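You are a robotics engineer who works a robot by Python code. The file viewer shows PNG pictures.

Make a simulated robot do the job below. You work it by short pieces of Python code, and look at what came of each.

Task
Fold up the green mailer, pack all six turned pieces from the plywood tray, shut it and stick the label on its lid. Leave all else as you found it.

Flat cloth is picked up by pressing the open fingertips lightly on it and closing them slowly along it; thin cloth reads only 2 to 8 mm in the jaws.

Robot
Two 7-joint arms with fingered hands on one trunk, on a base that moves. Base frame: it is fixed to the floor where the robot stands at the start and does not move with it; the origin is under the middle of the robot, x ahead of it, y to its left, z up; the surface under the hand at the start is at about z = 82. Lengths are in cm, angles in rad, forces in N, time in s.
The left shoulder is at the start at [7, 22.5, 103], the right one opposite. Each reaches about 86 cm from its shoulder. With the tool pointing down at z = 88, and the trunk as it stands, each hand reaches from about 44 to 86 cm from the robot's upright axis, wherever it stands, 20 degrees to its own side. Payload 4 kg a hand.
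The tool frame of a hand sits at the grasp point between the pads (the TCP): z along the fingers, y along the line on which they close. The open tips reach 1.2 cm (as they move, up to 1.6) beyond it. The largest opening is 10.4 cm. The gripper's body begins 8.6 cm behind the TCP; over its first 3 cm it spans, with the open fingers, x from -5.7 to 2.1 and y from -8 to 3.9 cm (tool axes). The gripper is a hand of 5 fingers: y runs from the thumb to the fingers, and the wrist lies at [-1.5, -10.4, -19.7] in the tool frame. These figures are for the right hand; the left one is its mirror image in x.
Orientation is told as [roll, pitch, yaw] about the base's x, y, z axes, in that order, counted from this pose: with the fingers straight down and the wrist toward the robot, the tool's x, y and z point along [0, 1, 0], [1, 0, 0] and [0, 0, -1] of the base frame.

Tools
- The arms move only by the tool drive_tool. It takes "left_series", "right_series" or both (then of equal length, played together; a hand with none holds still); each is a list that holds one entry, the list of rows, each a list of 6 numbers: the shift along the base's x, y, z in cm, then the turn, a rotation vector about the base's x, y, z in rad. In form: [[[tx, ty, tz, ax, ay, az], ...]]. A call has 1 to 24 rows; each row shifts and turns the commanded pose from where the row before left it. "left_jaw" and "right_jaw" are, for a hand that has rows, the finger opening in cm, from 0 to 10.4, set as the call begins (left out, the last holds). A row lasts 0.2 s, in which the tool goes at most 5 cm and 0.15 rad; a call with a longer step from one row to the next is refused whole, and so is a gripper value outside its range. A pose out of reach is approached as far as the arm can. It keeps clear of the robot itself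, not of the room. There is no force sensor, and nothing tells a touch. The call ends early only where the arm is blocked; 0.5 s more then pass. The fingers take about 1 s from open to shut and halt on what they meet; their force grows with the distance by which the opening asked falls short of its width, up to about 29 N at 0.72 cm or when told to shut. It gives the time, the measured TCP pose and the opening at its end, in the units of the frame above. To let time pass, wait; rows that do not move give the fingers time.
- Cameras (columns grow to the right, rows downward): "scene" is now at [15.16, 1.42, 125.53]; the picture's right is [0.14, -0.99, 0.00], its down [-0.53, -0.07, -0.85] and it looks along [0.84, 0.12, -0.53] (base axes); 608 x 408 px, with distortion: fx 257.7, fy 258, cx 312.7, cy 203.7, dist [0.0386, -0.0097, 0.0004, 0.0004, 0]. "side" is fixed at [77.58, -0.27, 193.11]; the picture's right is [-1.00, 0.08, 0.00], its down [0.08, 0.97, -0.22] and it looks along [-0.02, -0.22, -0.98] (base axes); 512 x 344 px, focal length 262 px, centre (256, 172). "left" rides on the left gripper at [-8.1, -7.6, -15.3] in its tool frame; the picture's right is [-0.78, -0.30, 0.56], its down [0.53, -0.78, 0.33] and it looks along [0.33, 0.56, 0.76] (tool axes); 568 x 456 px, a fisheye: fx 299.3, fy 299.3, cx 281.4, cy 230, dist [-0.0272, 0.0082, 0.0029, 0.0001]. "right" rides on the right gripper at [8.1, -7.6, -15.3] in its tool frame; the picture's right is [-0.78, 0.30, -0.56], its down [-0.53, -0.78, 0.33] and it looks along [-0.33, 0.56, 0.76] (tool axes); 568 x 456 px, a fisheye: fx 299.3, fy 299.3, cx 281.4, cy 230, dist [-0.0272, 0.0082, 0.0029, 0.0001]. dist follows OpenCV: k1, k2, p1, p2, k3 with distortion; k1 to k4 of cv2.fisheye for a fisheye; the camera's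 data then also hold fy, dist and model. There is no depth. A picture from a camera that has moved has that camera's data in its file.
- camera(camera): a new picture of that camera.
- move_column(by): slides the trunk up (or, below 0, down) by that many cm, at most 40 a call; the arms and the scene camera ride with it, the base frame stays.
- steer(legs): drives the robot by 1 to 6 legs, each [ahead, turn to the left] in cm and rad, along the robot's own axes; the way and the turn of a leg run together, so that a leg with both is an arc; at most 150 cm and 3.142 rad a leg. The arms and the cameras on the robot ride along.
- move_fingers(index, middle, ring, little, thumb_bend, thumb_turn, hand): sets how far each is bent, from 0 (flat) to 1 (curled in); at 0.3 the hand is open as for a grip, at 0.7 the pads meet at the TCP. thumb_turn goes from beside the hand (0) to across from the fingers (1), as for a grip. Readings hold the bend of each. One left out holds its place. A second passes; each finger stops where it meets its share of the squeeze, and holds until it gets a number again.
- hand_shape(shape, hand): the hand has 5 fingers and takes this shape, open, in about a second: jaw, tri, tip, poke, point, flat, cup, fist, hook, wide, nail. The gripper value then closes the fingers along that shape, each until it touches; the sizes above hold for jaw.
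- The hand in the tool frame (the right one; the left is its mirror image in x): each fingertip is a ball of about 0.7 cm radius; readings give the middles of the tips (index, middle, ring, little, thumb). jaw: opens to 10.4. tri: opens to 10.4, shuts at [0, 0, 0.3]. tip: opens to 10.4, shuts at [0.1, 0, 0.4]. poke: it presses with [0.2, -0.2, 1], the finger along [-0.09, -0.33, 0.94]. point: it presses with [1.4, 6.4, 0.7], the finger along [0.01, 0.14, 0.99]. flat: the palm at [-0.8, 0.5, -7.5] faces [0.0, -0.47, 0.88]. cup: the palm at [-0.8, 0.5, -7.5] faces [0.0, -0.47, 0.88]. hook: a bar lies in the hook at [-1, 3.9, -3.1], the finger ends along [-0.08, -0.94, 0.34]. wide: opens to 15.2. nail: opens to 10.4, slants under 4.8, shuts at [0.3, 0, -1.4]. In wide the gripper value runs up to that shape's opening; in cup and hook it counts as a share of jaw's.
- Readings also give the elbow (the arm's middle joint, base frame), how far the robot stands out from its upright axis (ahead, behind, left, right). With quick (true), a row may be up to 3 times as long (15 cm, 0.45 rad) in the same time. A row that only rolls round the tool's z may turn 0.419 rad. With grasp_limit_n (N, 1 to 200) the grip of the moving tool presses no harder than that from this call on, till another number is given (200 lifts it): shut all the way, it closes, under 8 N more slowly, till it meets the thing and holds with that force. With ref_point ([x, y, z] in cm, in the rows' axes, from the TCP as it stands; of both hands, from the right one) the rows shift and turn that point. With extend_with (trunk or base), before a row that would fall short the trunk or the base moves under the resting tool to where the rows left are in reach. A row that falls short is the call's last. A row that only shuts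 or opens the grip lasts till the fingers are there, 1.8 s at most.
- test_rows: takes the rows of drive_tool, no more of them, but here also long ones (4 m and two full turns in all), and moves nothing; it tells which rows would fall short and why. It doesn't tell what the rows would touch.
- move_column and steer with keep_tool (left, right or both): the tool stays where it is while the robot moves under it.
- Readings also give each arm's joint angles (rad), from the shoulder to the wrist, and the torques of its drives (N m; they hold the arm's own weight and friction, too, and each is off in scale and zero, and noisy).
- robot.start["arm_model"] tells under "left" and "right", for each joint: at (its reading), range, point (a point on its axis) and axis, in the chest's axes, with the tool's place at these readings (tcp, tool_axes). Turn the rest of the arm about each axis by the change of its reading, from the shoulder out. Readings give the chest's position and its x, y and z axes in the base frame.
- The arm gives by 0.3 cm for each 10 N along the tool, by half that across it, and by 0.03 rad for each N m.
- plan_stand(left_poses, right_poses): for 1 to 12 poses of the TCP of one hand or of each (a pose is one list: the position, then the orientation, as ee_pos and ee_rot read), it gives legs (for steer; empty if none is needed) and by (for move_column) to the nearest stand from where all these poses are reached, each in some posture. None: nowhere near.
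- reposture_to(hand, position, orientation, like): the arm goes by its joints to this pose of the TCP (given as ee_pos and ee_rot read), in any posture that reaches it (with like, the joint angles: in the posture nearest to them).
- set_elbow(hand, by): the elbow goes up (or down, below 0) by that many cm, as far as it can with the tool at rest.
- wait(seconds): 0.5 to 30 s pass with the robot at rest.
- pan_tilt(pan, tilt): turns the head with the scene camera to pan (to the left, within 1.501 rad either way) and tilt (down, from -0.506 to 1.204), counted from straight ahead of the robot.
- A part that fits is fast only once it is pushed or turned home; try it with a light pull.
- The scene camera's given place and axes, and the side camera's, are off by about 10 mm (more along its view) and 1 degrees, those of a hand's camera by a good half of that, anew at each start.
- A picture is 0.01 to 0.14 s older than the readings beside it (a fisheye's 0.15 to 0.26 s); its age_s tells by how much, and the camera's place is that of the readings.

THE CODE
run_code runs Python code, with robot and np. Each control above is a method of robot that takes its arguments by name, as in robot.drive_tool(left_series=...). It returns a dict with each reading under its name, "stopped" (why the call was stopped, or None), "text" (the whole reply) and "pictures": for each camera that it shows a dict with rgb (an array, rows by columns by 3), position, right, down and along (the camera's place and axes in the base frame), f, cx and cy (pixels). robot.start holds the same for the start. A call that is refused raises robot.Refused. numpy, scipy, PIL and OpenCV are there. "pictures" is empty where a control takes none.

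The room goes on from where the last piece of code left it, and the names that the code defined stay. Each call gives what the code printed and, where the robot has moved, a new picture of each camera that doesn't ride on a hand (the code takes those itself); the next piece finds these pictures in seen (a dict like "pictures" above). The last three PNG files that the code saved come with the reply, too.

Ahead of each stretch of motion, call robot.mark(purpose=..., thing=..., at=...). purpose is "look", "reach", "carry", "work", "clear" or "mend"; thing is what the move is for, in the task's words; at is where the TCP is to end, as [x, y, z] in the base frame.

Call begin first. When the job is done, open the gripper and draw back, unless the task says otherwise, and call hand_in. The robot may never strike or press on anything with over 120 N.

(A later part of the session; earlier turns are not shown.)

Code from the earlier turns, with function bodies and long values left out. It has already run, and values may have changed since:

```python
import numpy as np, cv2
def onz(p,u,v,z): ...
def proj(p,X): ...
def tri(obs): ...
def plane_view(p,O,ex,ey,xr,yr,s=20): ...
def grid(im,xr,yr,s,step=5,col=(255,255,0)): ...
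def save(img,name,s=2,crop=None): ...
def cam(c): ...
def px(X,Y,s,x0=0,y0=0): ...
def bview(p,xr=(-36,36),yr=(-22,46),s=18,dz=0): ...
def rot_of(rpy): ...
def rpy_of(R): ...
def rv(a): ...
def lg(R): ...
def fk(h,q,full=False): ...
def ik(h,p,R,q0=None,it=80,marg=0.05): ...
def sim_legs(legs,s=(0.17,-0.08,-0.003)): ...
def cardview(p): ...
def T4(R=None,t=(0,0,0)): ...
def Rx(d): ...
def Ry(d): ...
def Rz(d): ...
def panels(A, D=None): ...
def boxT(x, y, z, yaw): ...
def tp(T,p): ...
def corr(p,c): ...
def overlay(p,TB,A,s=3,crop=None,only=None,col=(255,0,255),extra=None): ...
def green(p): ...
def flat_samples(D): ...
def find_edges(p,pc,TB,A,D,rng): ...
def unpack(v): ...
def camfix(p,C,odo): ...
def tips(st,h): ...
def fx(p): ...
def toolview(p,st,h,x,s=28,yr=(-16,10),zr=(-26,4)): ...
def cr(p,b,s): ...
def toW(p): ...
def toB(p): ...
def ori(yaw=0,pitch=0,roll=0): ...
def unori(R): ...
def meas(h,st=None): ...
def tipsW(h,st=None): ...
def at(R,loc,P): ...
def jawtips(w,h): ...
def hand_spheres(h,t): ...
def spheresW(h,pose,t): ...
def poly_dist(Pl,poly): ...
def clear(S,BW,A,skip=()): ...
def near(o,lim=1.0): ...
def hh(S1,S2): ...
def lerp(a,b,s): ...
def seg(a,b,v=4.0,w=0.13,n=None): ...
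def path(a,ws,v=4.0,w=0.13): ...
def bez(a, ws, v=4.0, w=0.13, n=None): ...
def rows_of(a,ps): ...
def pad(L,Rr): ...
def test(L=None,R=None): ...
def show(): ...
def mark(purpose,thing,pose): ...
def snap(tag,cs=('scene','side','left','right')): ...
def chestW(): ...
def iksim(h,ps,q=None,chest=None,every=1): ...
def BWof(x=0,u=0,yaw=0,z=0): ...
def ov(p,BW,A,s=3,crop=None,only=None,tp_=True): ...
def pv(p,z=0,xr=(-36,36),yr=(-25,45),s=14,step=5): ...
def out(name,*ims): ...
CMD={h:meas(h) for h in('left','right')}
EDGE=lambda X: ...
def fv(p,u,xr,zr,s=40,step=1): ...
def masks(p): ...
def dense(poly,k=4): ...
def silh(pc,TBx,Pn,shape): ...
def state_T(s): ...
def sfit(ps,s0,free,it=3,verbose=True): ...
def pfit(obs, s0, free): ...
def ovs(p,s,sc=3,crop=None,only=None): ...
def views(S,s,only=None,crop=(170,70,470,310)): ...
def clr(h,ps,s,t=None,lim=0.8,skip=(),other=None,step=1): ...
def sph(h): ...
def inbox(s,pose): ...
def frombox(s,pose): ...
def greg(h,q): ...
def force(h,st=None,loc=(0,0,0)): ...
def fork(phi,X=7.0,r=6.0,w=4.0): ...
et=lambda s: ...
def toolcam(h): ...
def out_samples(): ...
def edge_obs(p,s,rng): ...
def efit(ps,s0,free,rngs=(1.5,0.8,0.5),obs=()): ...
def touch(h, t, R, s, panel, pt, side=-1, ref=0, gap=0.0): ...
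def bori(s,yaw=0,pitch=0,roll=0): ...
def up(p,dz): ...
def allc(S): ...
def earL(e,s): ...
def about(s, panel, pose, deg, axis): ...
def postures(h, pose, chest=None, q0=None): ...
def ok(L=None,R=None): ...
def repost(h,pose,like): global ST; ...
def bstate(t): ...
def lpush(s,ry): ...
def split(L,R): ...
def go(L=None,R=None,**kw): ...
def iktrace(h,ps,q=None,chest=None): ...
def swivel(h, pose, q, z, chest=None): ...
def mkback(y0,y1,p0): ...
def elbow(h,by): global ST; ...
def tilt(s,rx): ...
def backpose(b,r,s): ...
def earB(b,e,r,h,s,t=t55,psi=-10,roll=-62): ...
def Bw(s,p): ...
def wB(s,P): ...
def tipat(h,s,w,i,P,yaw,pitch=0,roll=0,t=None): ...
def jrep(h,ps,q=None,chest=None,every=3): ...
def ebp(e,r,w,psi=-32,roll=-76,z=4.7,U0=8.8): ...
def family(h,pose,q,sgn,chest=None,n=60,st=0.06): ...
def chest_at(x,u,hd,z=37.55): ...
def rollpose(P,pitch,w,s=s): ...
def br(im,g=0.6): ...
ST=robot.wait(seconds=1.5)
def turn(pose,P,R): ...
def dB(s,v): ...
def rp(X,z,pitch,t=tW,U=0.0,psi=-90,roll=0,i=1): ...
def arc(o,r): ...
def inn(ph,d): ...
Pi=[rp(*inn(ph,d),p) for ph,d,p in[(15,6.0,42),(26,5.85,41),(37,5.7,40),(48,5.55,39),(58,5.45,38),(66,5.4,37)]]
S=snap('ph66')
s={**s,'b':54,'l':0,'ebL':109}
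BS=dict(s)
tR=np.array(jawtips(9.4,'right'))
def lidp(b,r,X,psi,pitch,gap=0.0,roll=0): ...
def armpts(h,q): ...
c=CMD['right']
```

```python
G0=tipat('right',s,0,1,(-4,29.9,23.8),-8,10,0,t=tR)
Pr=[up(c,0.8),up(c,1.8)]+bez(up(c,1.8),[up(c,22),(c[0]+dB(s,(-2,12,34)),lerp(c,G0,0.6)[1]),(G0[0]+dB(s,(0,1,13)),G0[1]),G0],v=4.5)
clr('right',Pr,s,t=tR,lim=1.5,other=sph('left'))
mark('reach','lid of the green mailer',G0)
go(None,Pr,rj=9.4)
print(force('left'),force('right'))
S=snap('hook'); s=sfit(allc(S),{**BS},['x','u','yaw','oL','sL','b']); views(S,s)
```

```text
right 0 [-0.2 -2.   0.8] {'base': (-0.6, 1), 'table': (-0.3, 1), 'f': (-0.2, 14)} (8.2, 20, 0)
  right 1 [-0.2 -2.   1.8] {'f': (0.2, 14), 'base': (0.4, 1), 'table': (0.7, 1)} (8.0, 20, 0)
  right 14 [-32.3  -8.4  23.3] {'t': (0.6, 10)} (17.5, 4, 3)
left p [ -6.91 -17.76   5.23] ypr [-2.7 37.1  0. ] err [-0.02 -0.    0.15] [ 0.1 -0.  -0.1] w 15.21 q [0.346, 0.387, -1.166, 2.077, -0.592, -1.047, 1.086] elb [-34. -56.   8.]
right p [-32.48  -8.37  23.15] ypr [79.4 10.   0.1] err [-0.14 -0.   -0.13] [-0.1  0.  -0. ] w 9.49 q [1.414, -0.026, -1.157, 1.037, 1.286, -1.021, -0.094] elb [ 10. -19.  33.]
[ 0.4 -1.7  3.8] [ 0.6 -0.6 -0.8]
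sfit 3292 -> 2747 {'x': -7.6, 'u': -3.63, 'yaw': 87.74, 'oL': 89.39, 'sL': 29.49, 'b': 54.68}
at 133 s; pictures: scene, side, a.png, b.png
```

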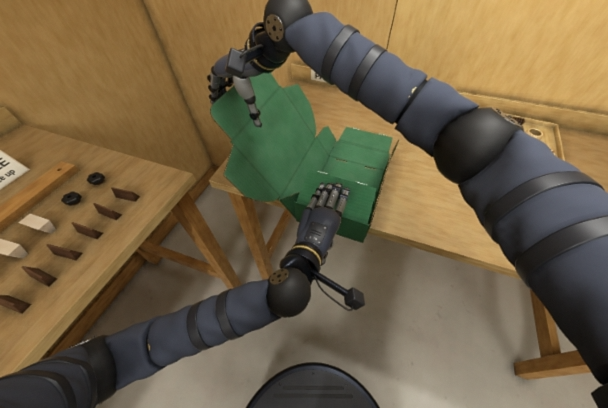

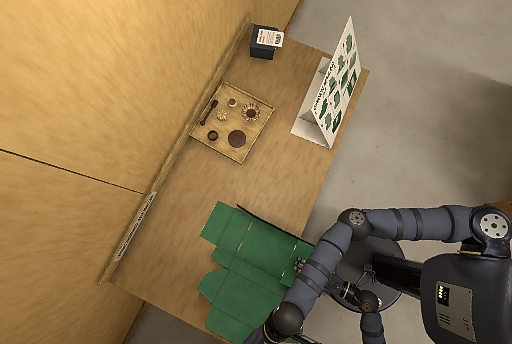

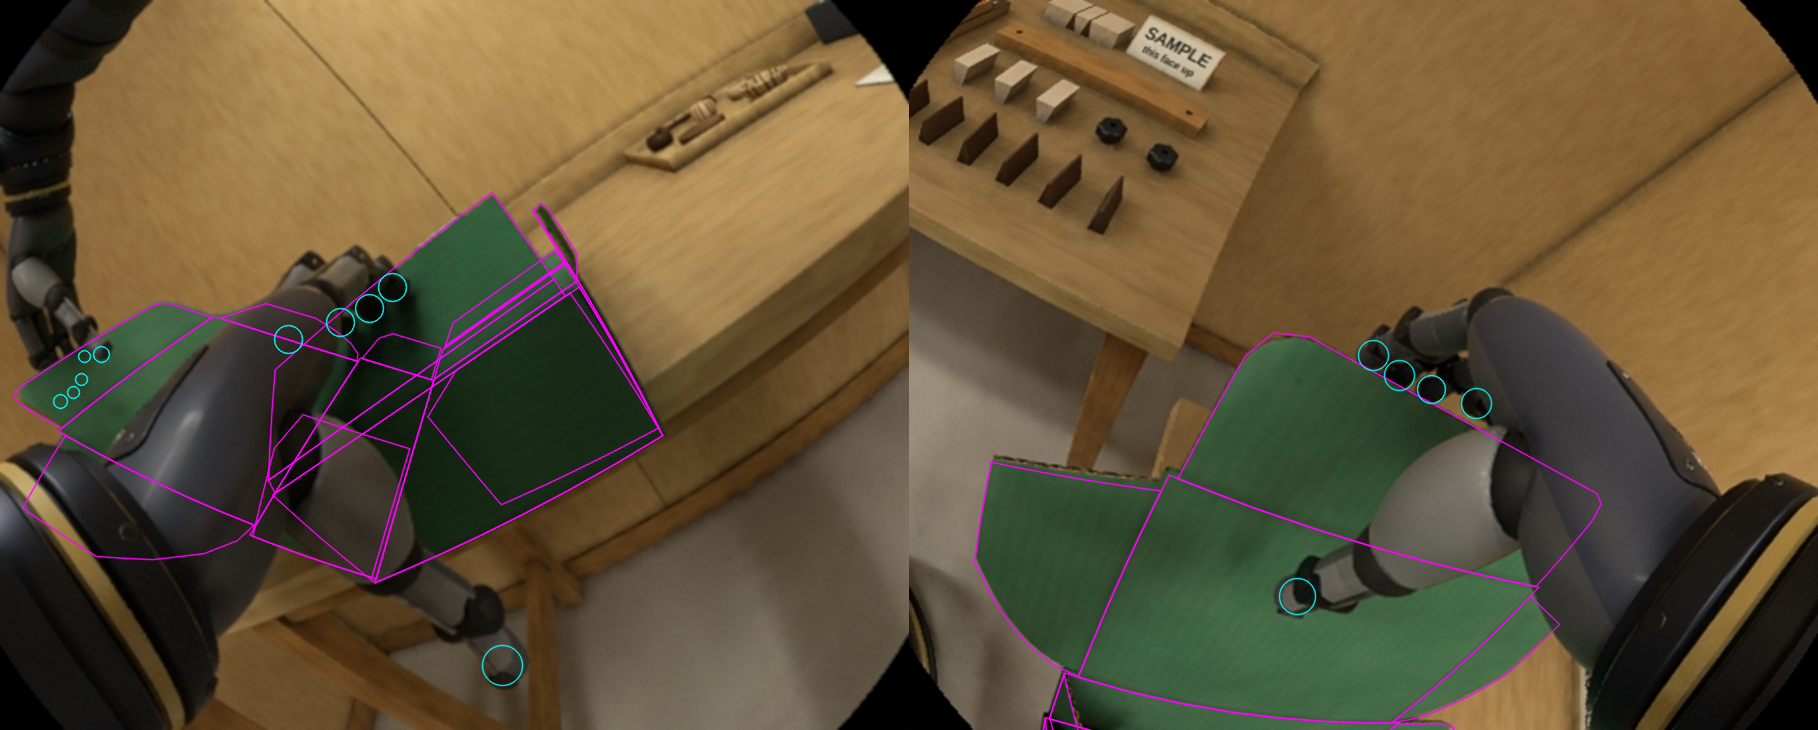

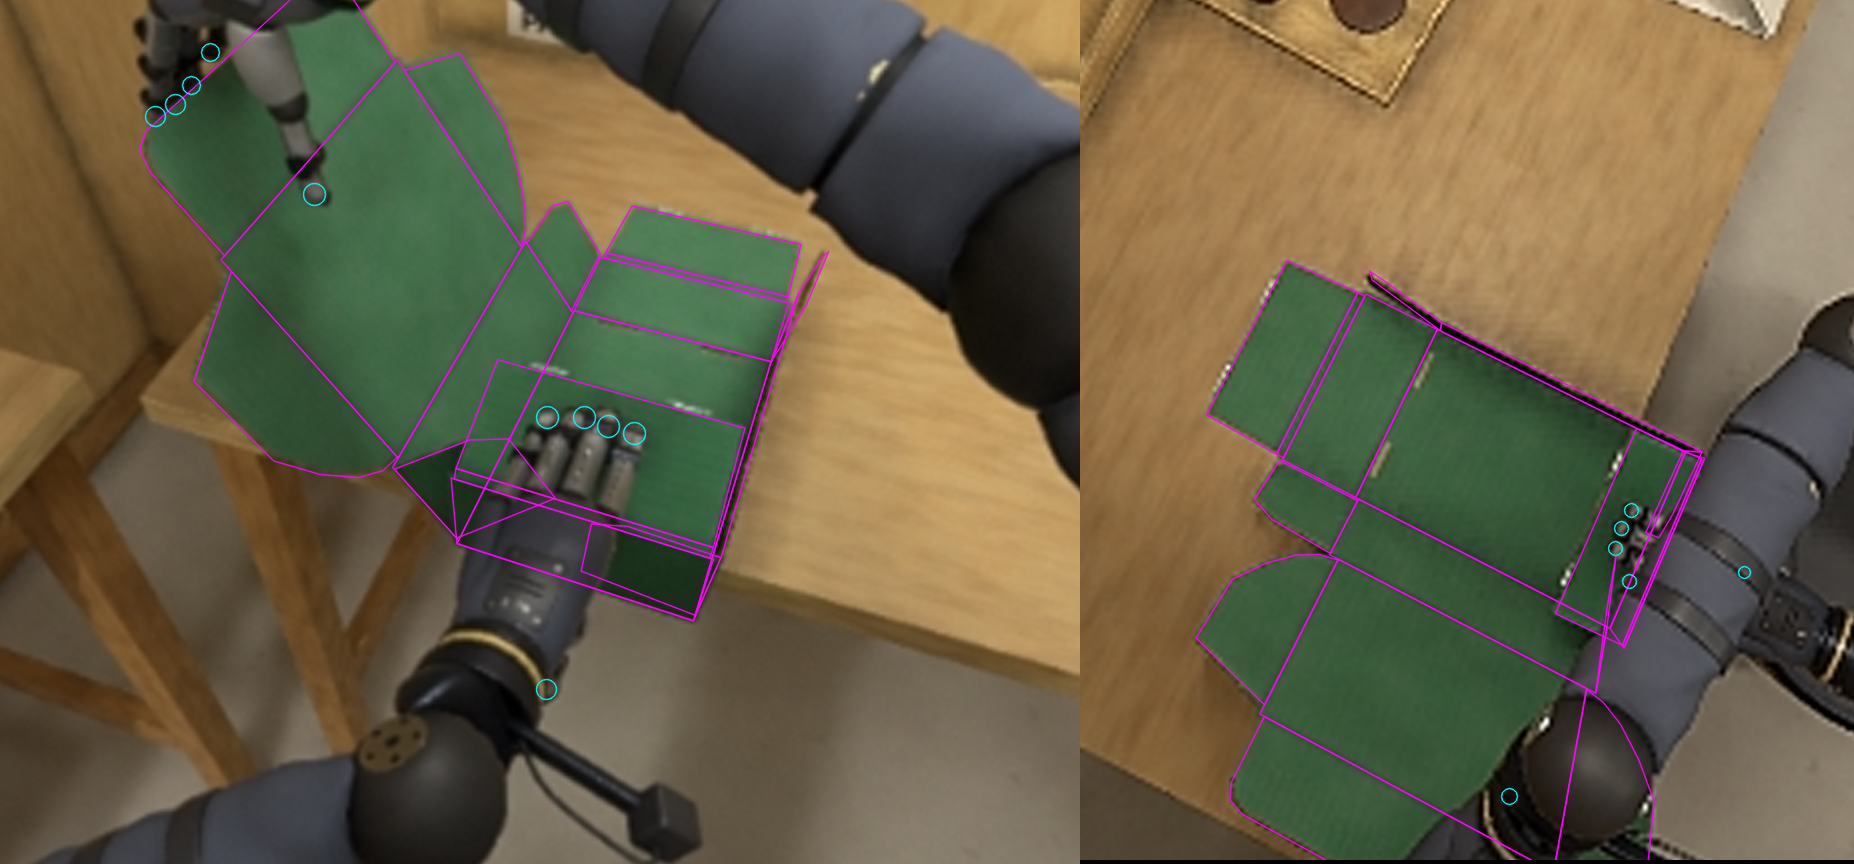

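```python
BS=dict(s)
Pp=[tipat('right',s,0,1,(-4,8.6+31.85*np.cos(np.radians(b))+g,31.85*np.sin(np.radians(b))-2.5),-8,10,0,t=tR) for b,g in((56,1.6),(61,1.0),(67,0.8),(73,0.9),(79,1.0),(84,1.1),(88,1.2),(90.5,1.2))]
mark('work','lid and back wall of the green mailer',Pp[-1])
go(None,Pp)
print(force('left'),force('right'))
S=snap('pull'); s=sfit(allc(S),{**BS,'b':89,'ebL':90},['x','u','yaw','oL','sL','b','l']); views(S,s)
save(br(S['scene']['rgb'],0.5),'c.png',8,(260,135,400,250))
```

```text
left p [ -6.87 -17.84   5.1 ] ypr [-2.6 37.1  0. ] err [ 0.02 -0.08  0.02] [ 0.1 -0.  -0.1] w 15.17 q [0.344, 0.389, -1.166, 2.077, -0.59, -1.049, 1.086] elb [-34. -56.   8.]
right p [-12.23  -9.15  28.9 ] ypr [79.4 10.3 -0.1] err [-0.07  0.14  0.07] [ 0.2  0.2 -0.3] w 9.47 q [1.361, 0.548, -1.007, 1.705, 1.431, -1.215, 0.007] elb [ 29. -17.  33.]
[ 0.1 -2.3  2.9] [ 0.3 -0.   0.5]
sfit 7227 -> 2165 {'x': -7.48, 'u': -3.61, 'yaw': 87.88, 'oL': 84.72, 'sL': 34.77, 'b': 90.64, 'l': 1.7}
at 135 s; pictures: scene, side, a.png, b.png, c.png
```

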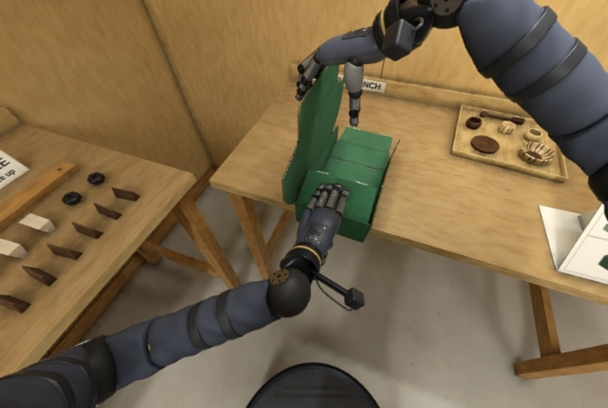

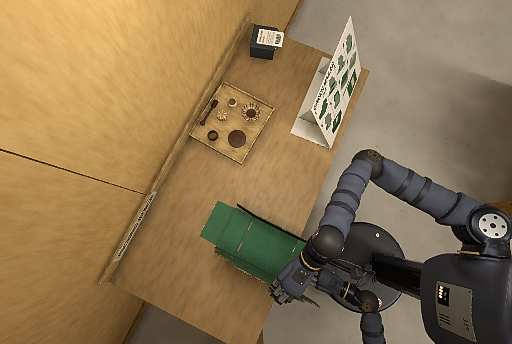

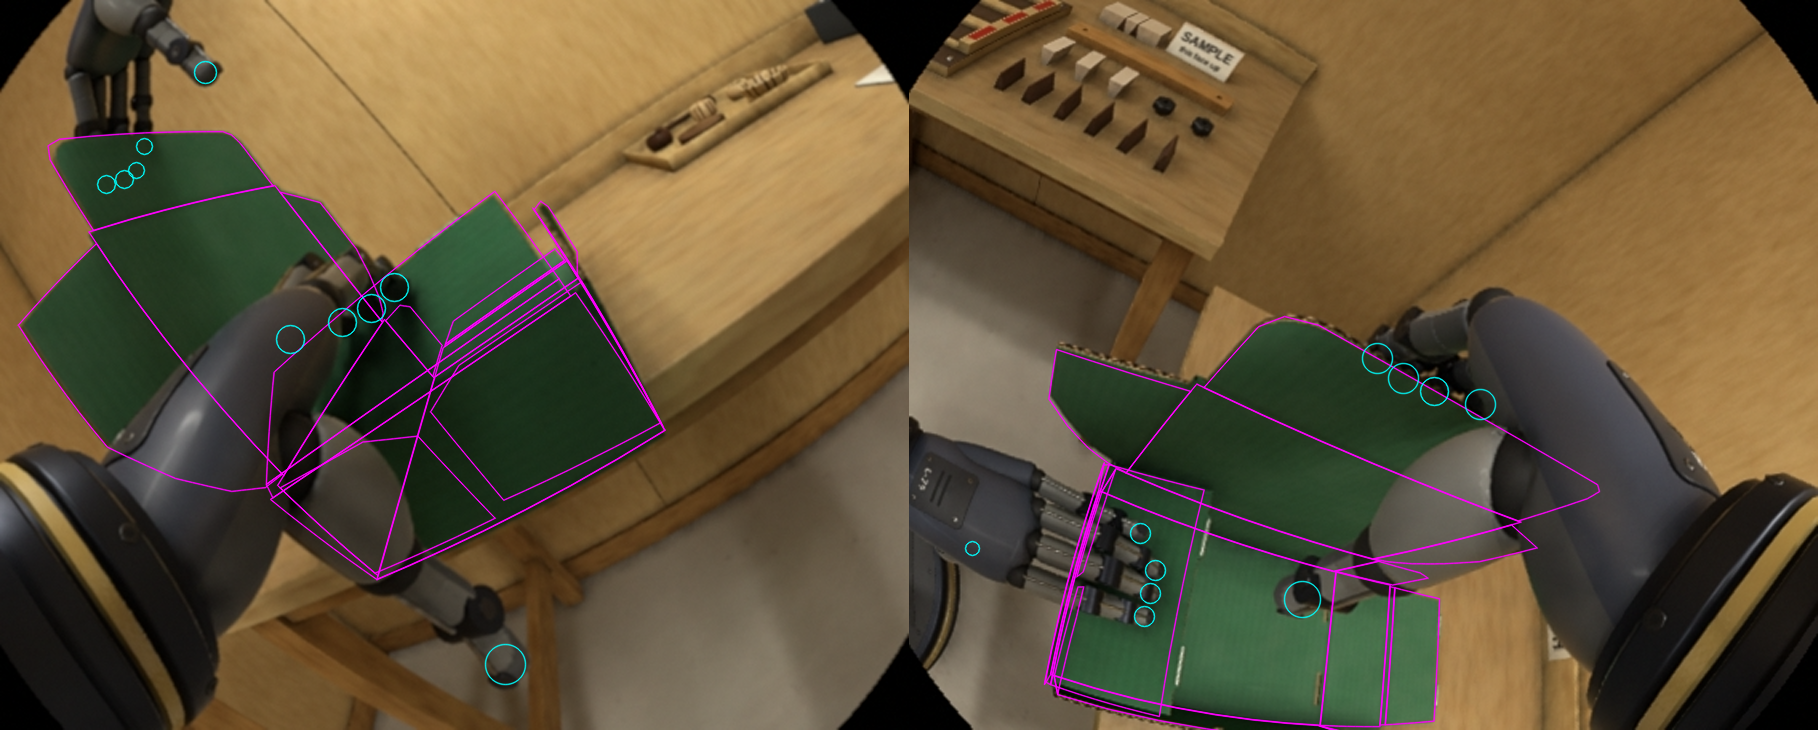

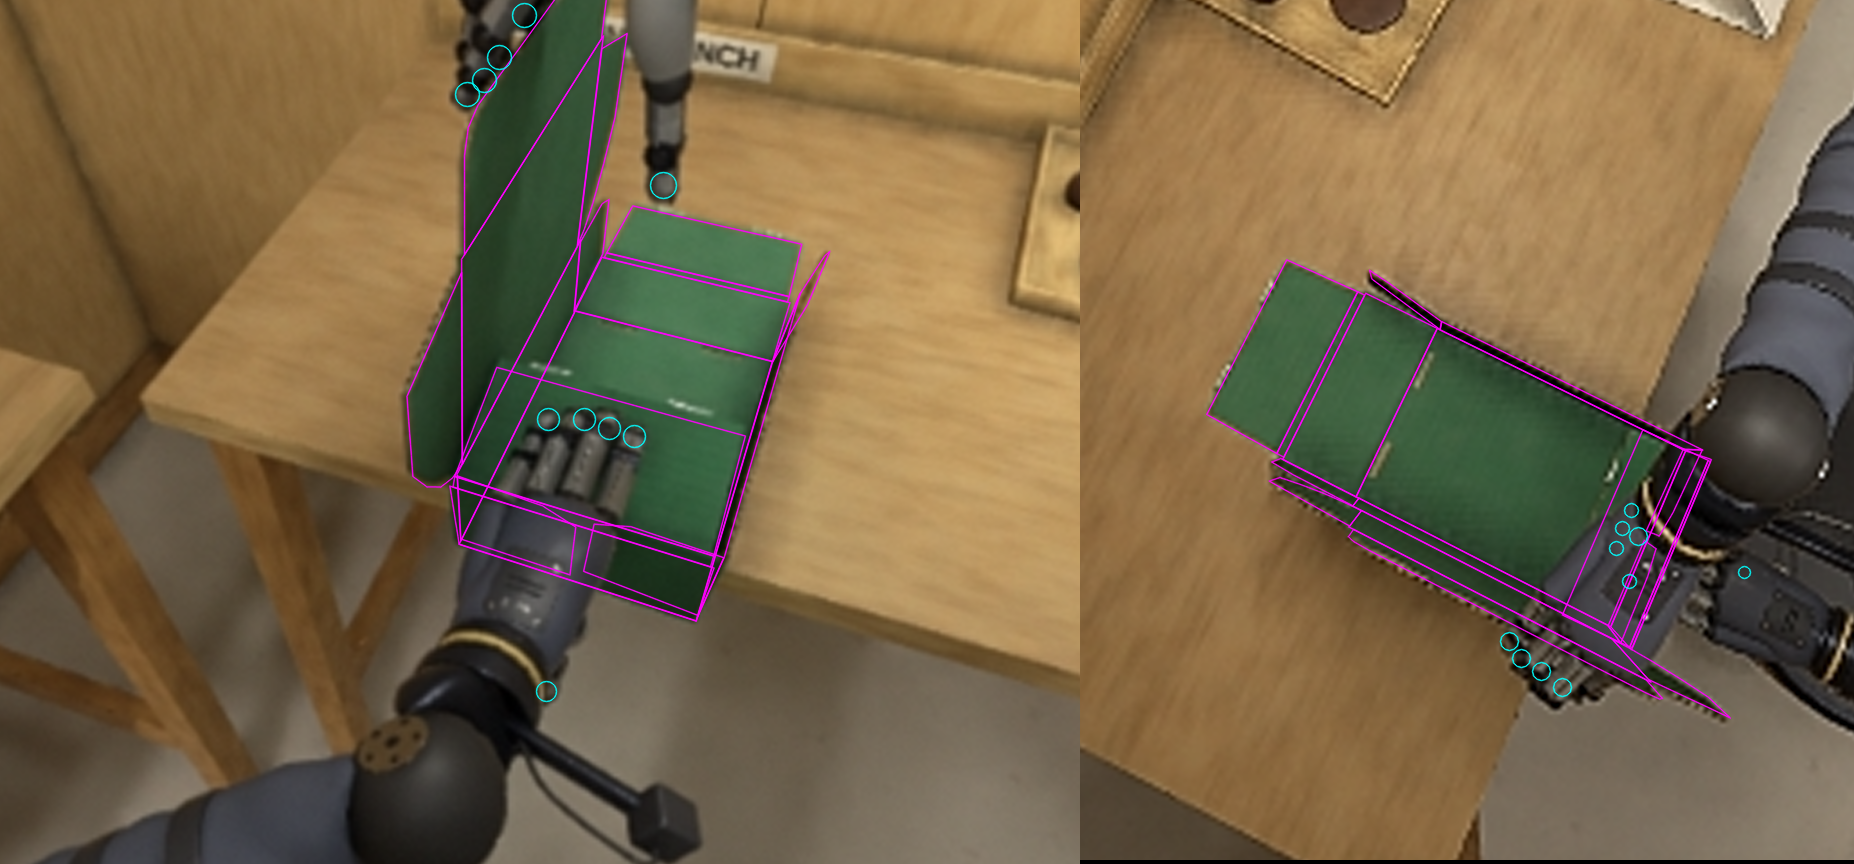

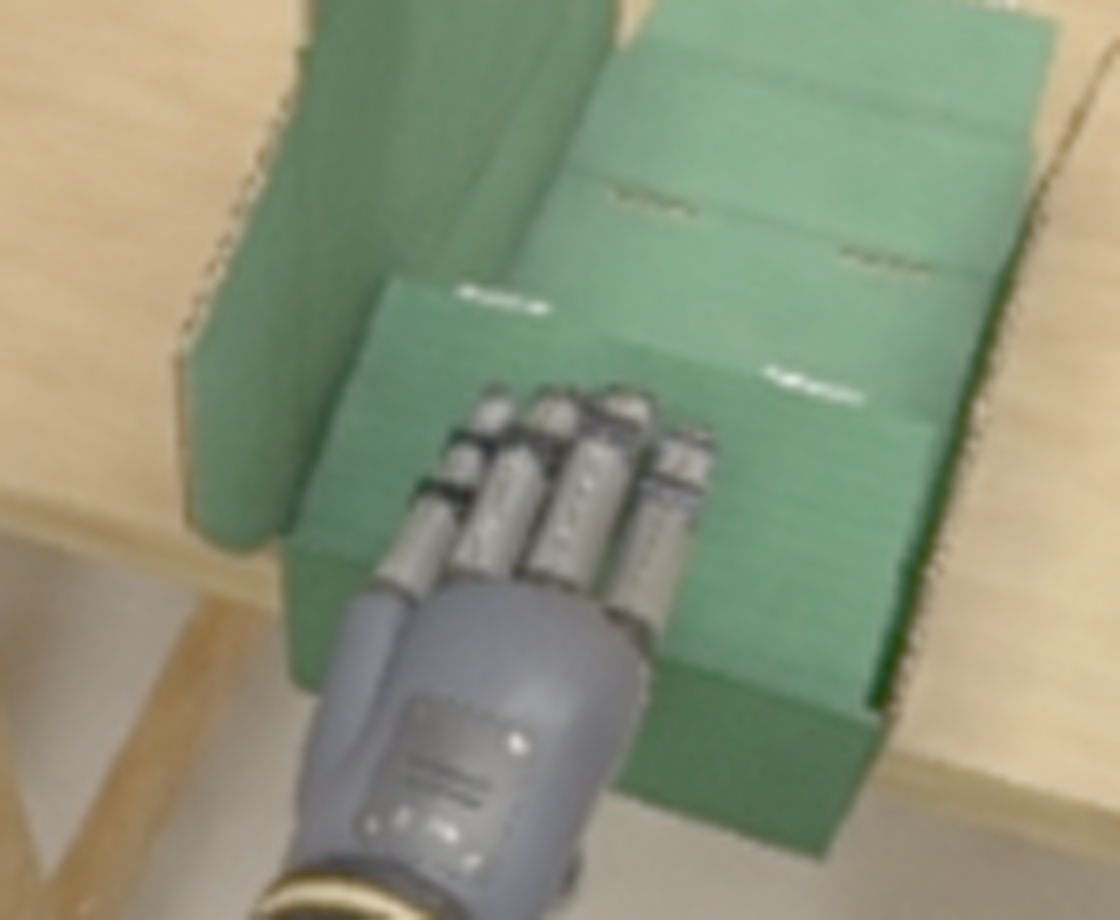

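```python
BS={**BS,'x':-7.5,'u':-3.62,'yaw':87.7,'b':90,'l':1.5,'f':85,'oL':89.5,'ebL':90,'efL':90}; s=dict(BS)
print(wB(s,tipsW('left')).round(1))
Pi=[rp(X,z,p) for X,z,p in[(-7.7,10.7,33),(-7.15,9.7,28),(-6.75,8.7,23),(-6.45,7.7,18),(-6.3,6.8,13)]]
mark('work','left inner wall of the green mailer',Pi[-1])
go(Pi,None)
print(force('left'),force('right'),wB(s,tipsW('left')).round(1))
S=snap('ph107'); s=sfit(allc(S),{**BS,'sL':55,'iL':52},['x','u','yaw','oL','b']); views(S,s)
save(br(S['scene']['rgb'],0.5),'c.png',8,(260,135,400,250))
```

```text
[[ -8.5  -1.8  11.2]
 [ -8.4  -0.2  11.1]
 [ -8.5   1.4  11.5]
 [-10.3   3.2  12.7]
 [-21.8  -1.2   1.2]]
left p [ -6.92 -17.78   3.74] ypr [-2.2 13.5 -0.1] err [ 0.02 -0.06  0.09] [ 0.5 -0.1  0.1] w 15.21 q [0.517, 0.284, -1.091, 2.035, -0.04, -1.391, 0.852] elb [-32. -50.  10.]
right p [-12.13  -9.29  28.84] ypr [79.5 10.2 -0.1] err [ 0.03 -0.    0.01] [ 0.1  0.2 -0.2] w 9.47 q [1.363, 0.548, -1.007, 1.705, 1.431, -1.215, 0.007] elb [ 29. -17.  33.]
[ 0.5 -0.7  3.2] [-0.3  0.1 -0.4] [[ -6.4  -1.7   7.1]
 [ -6.4  -0.1   7. ]
 [ -6.4   1.5   7.3]
 [ -7.6   3.3   9.1]
 [-22.7  -1.2   3.2]]
sfit 3493 -> 2490 {'x': -7.72, 'u': -3.49, 'yaw': 87.56, 'oL': 85.2, 'b': 91.28}
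at 137 s; pictures: scene, side, a.png, b.png, c.png
```

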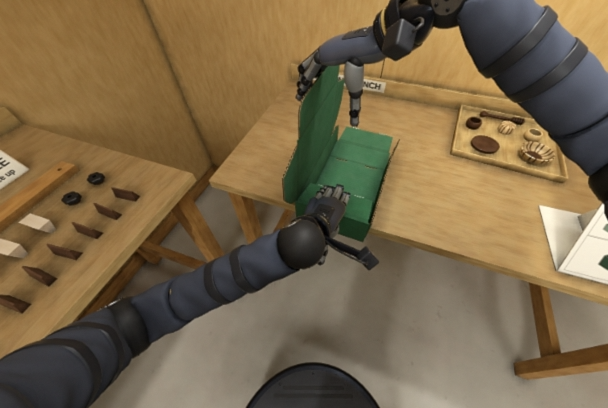

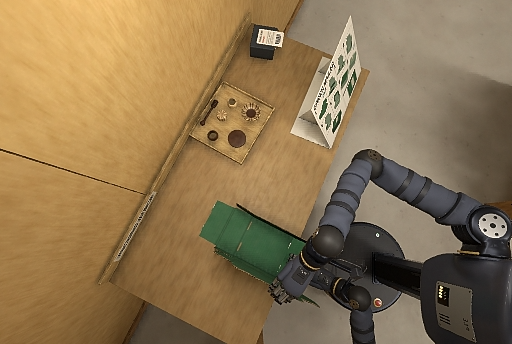

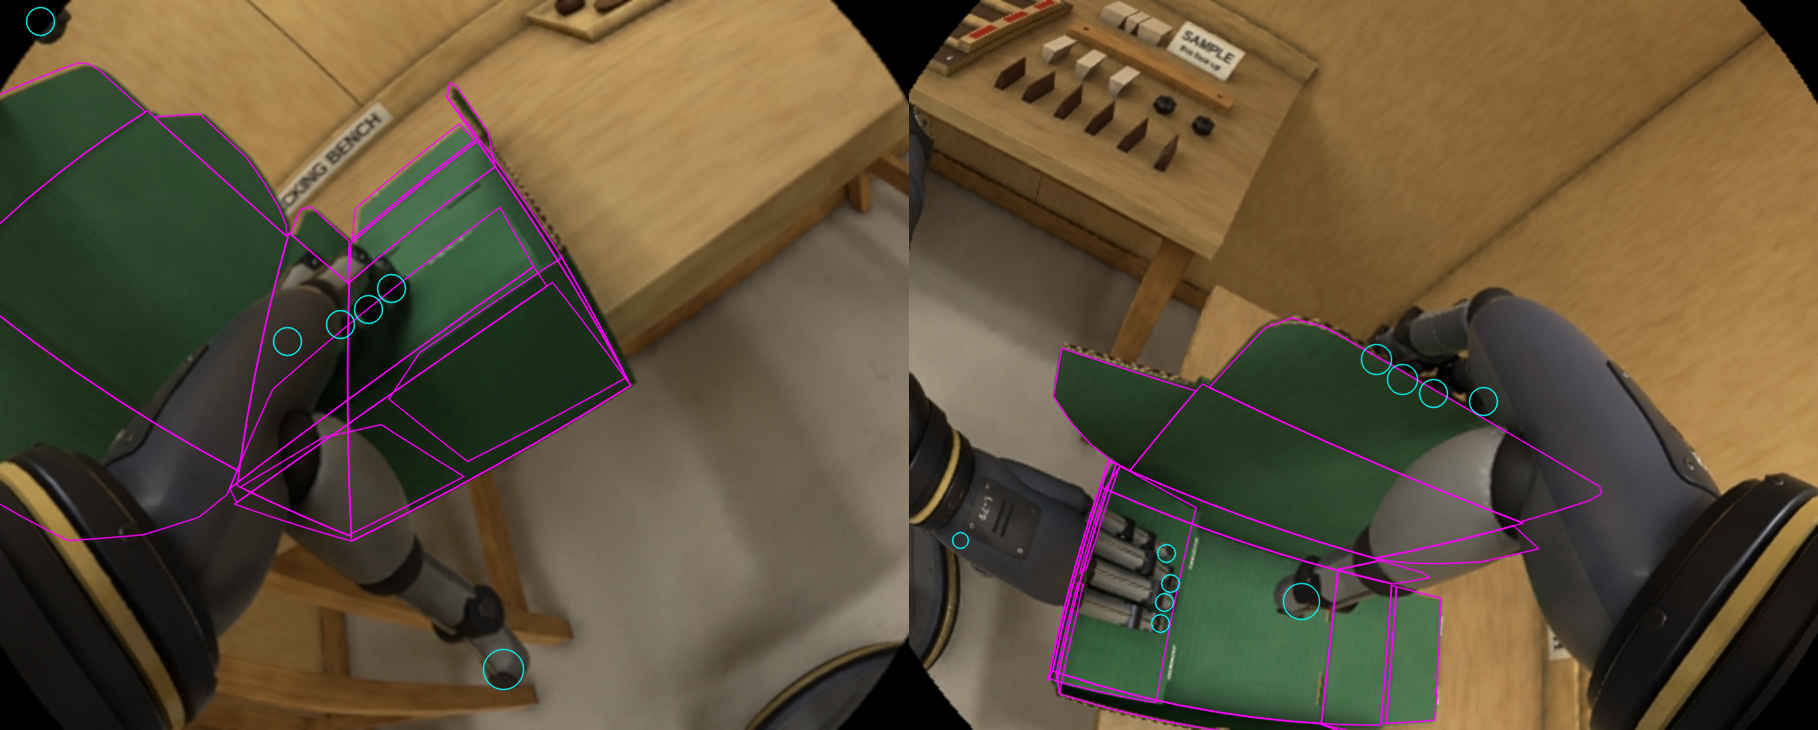

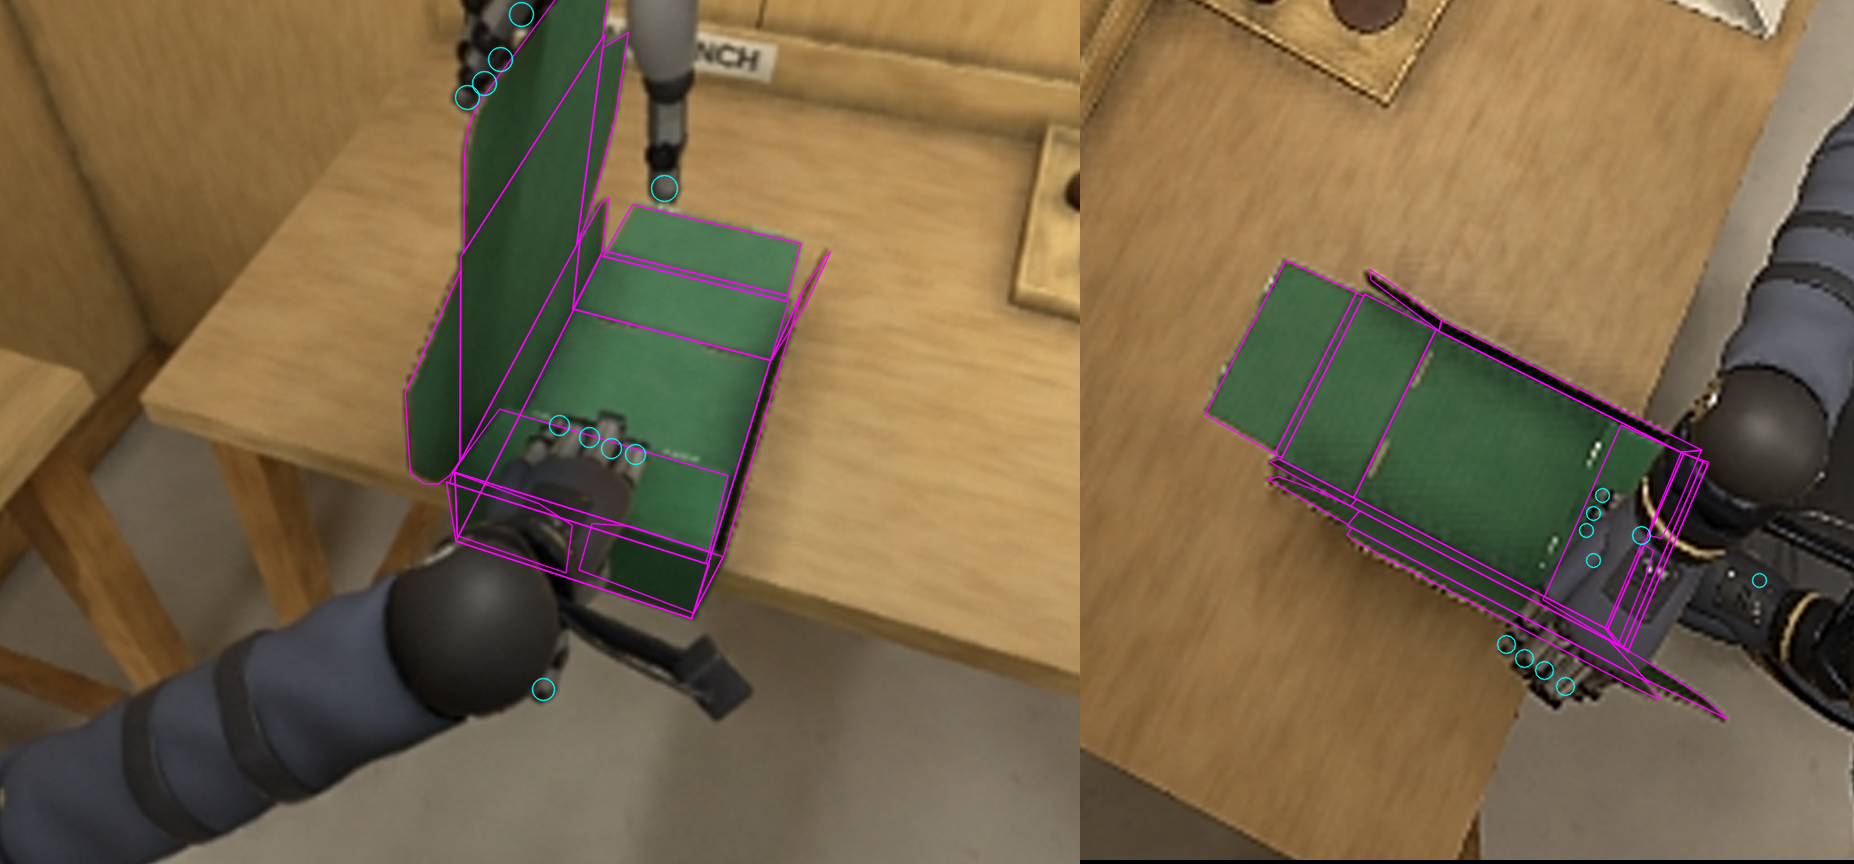

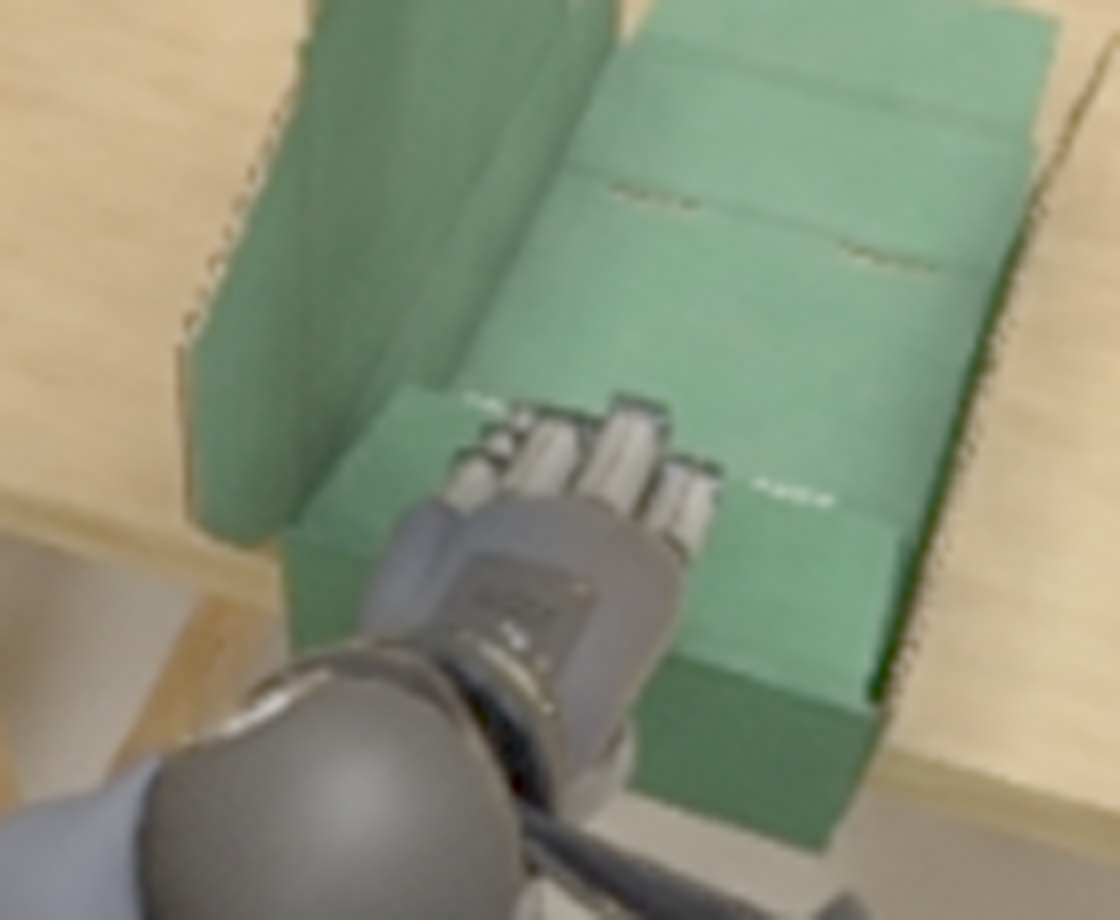

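```python
BS={**BS,'x':-7.6,'u':-3.5,'yaw':87.6}; s=dict(BS)
mark('work','left inner wall of the green mailer',CMD['left'])
ST=robot.move_fingers(thumb_bend=0.74,hand='left')
print(force('left'),wB(s,tipsW('left')).round(1),ST['left_bend'],ST['left_fingertips'][4])
if wB(s,tipsW('left'))[4,0]>-15.2:
    ST=robot.move_fingers(index=0.6,middle=0.6,ring=0.6,little=0.5,thumb_bend=0.77,hand='left')
    print(force('left'),wB(s,tipsW('left')).round(1),ST['left_bend'],ST['clock'])
S=snap('sq1'); s=sfit(allc(S),{**BS,'sL':80,'iL':80},['x','u','yaw','b']); views(S,s)
save(br(S['right']['rgb'],0.6),'c.png',5,(40,260,260,456))
```

```text
[ 0.4 -0.8  3. ] [[ -6.5  -1.8   7.1]
 [ -6.5  -0.2   6.9]
 [ -6.5   1.4   7.3]
 [ -7.7   3.2   9.1]
 [-17.4  -0.7   2.4]] [0.14, 0.16, 0.13, 0.0, 0.32, 1.0] [0.58, -3.4, 0.55]
sfit 3664 -> 2497 {'x': -7.72, 'u': -3.49, 'yaw': 87.44, 'b': 91.36}
at 138 s; pictures: scene, side, a.png, b.png, c.png
```

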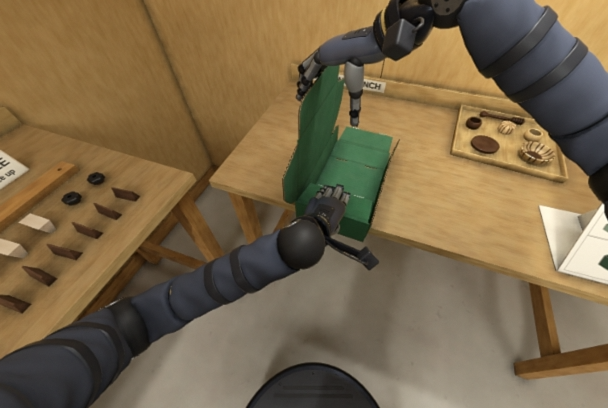

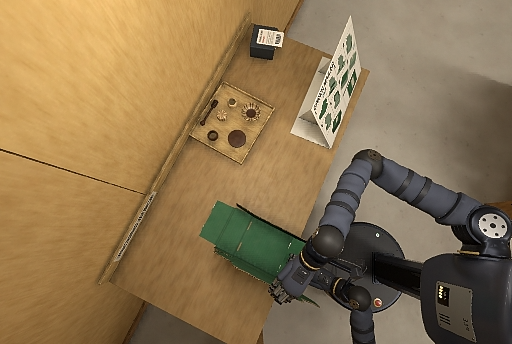

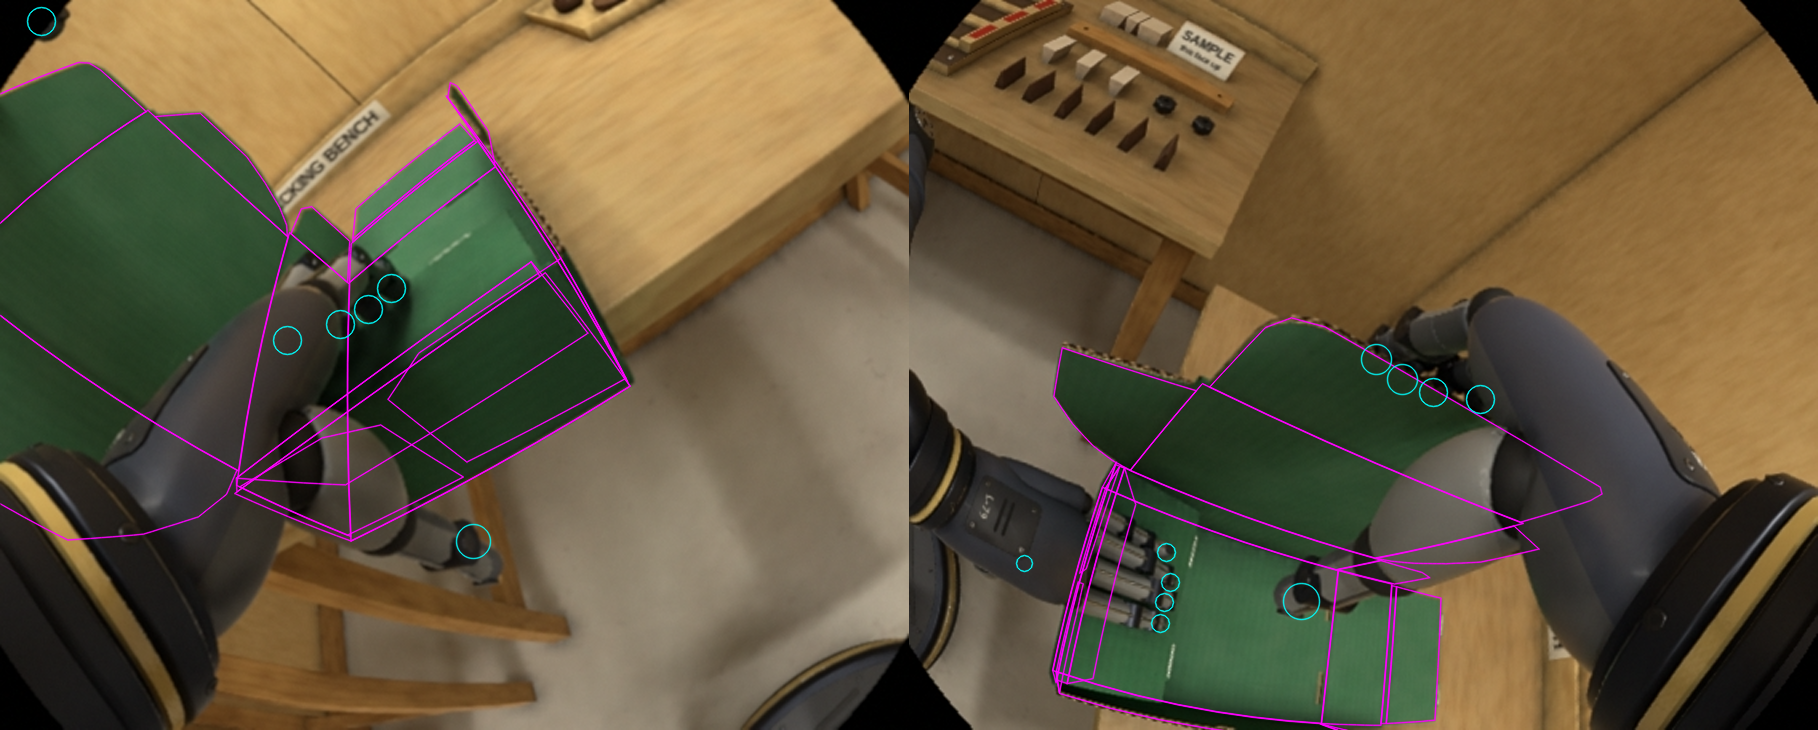

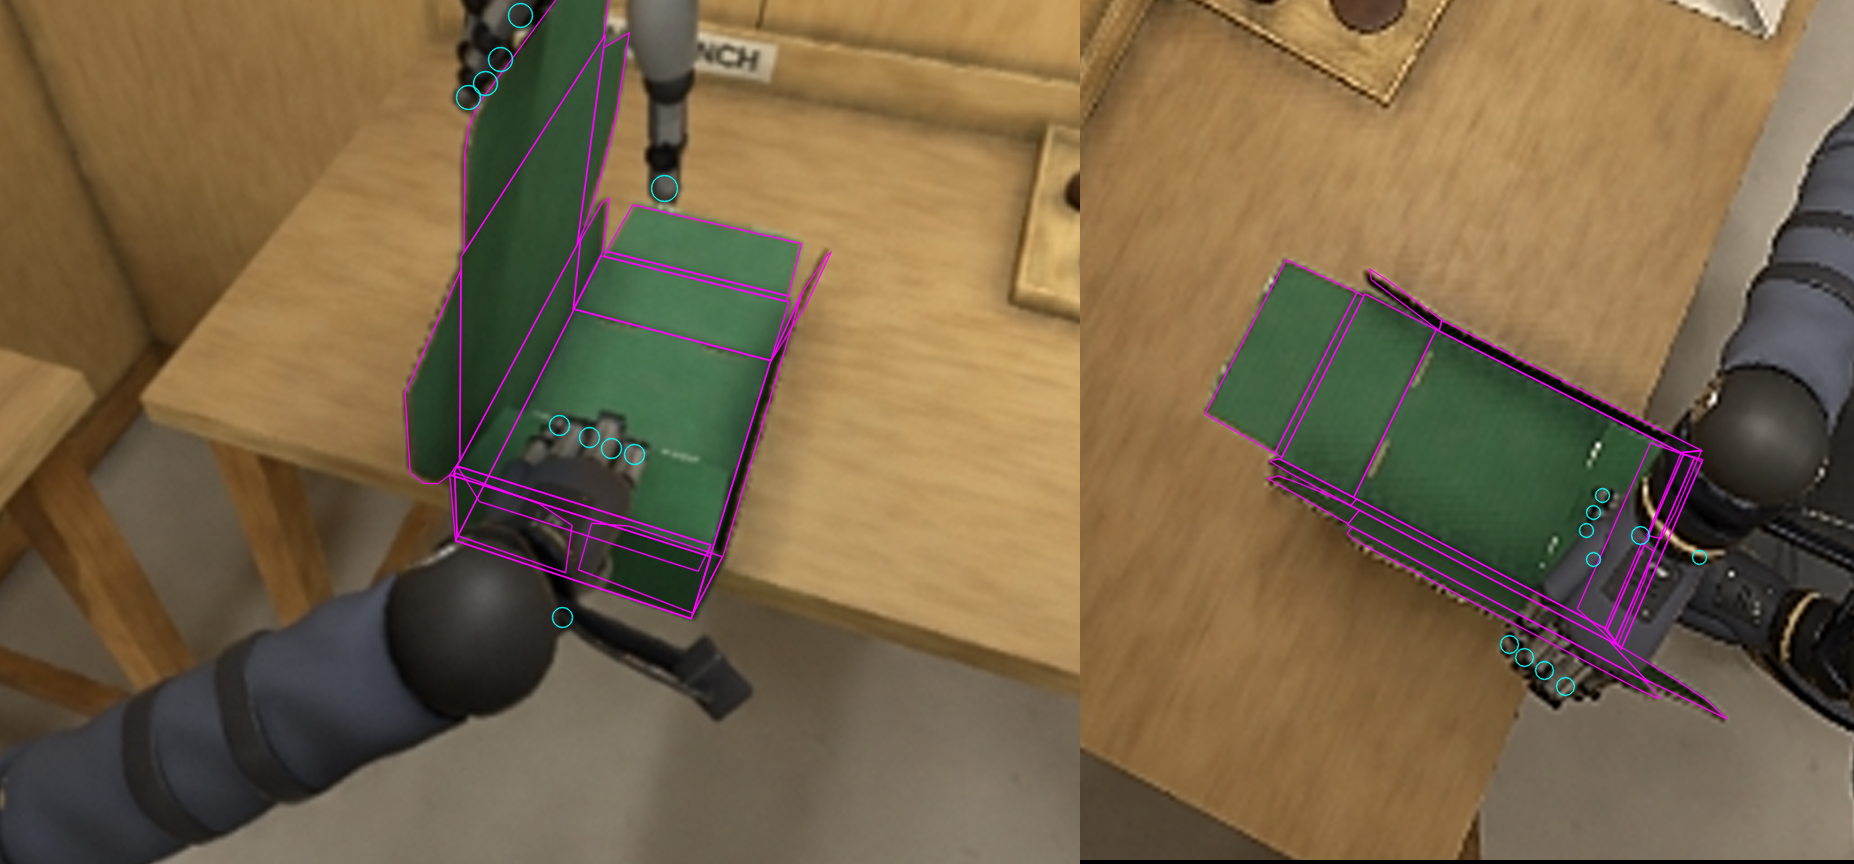

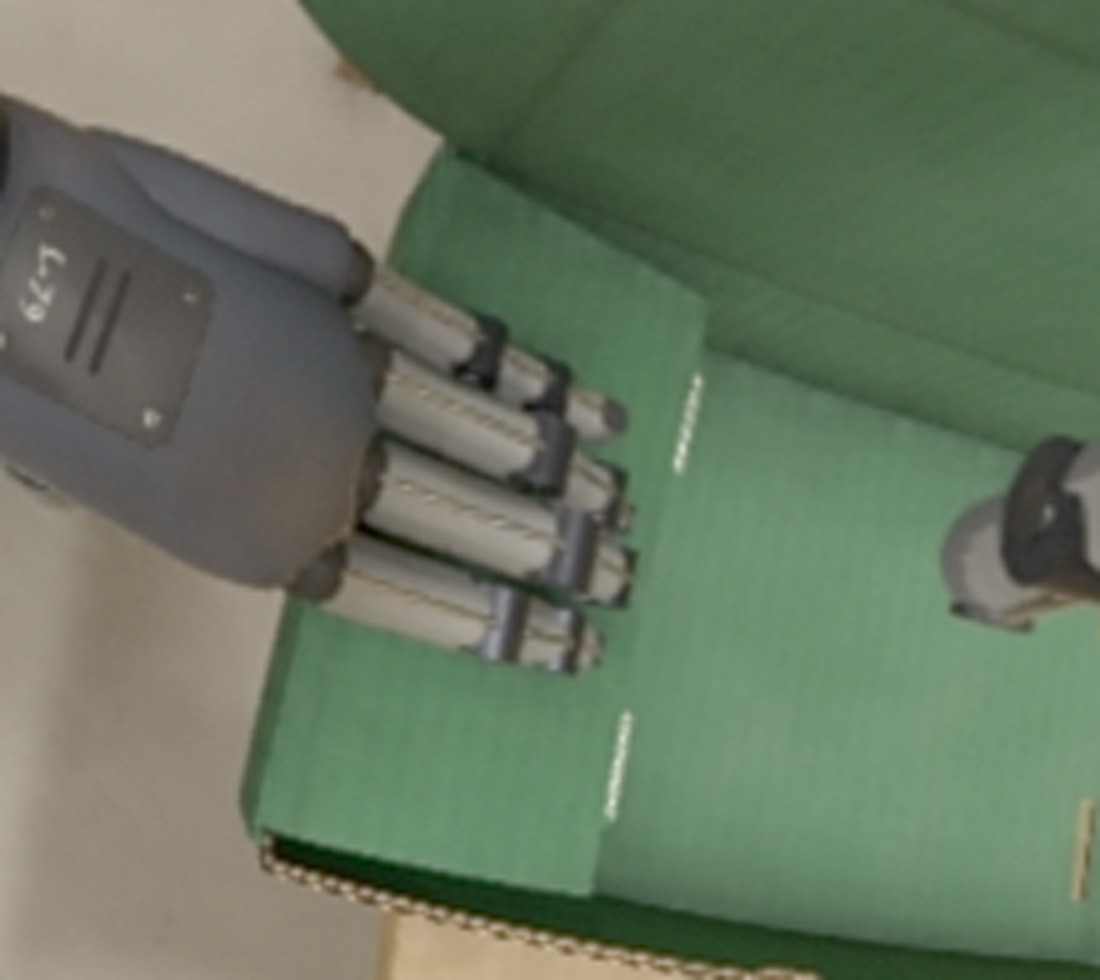

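```python
ST=robot.wait(seconds=1.0)
print(force('left'),wB(s,tipsW('left')).round(1),ST['left_bend'],ST['left_fingertips'][4],ST['clock'])
S=snap('sq2'); s=sfit(allc(S),{**BS,'sL':55,'iL':50},['x','u','yaw','b']); views(S,s)
```

```text
[ 0.4 -0.9  3.2] [[ -6.5  -2.    7.1]
 [ -6.5  -0.3   6.9]
 [ -6.5   1.3   7.3]
 [ -7.7   3.1   9.1]
 [-16.2  -0.3   2.8]] [0.14, 0.16, 0.13, 0.0, 0.78, 1.0] [1.17, -2.1, 0.5] 139.1
sfit 3568 -> 2569 {'x': -7.65, 'u': -3.49, 'yaw': 87.49, 'b': 91.01}
at 139 s; pictures: scene, side, a.png, b.png
```

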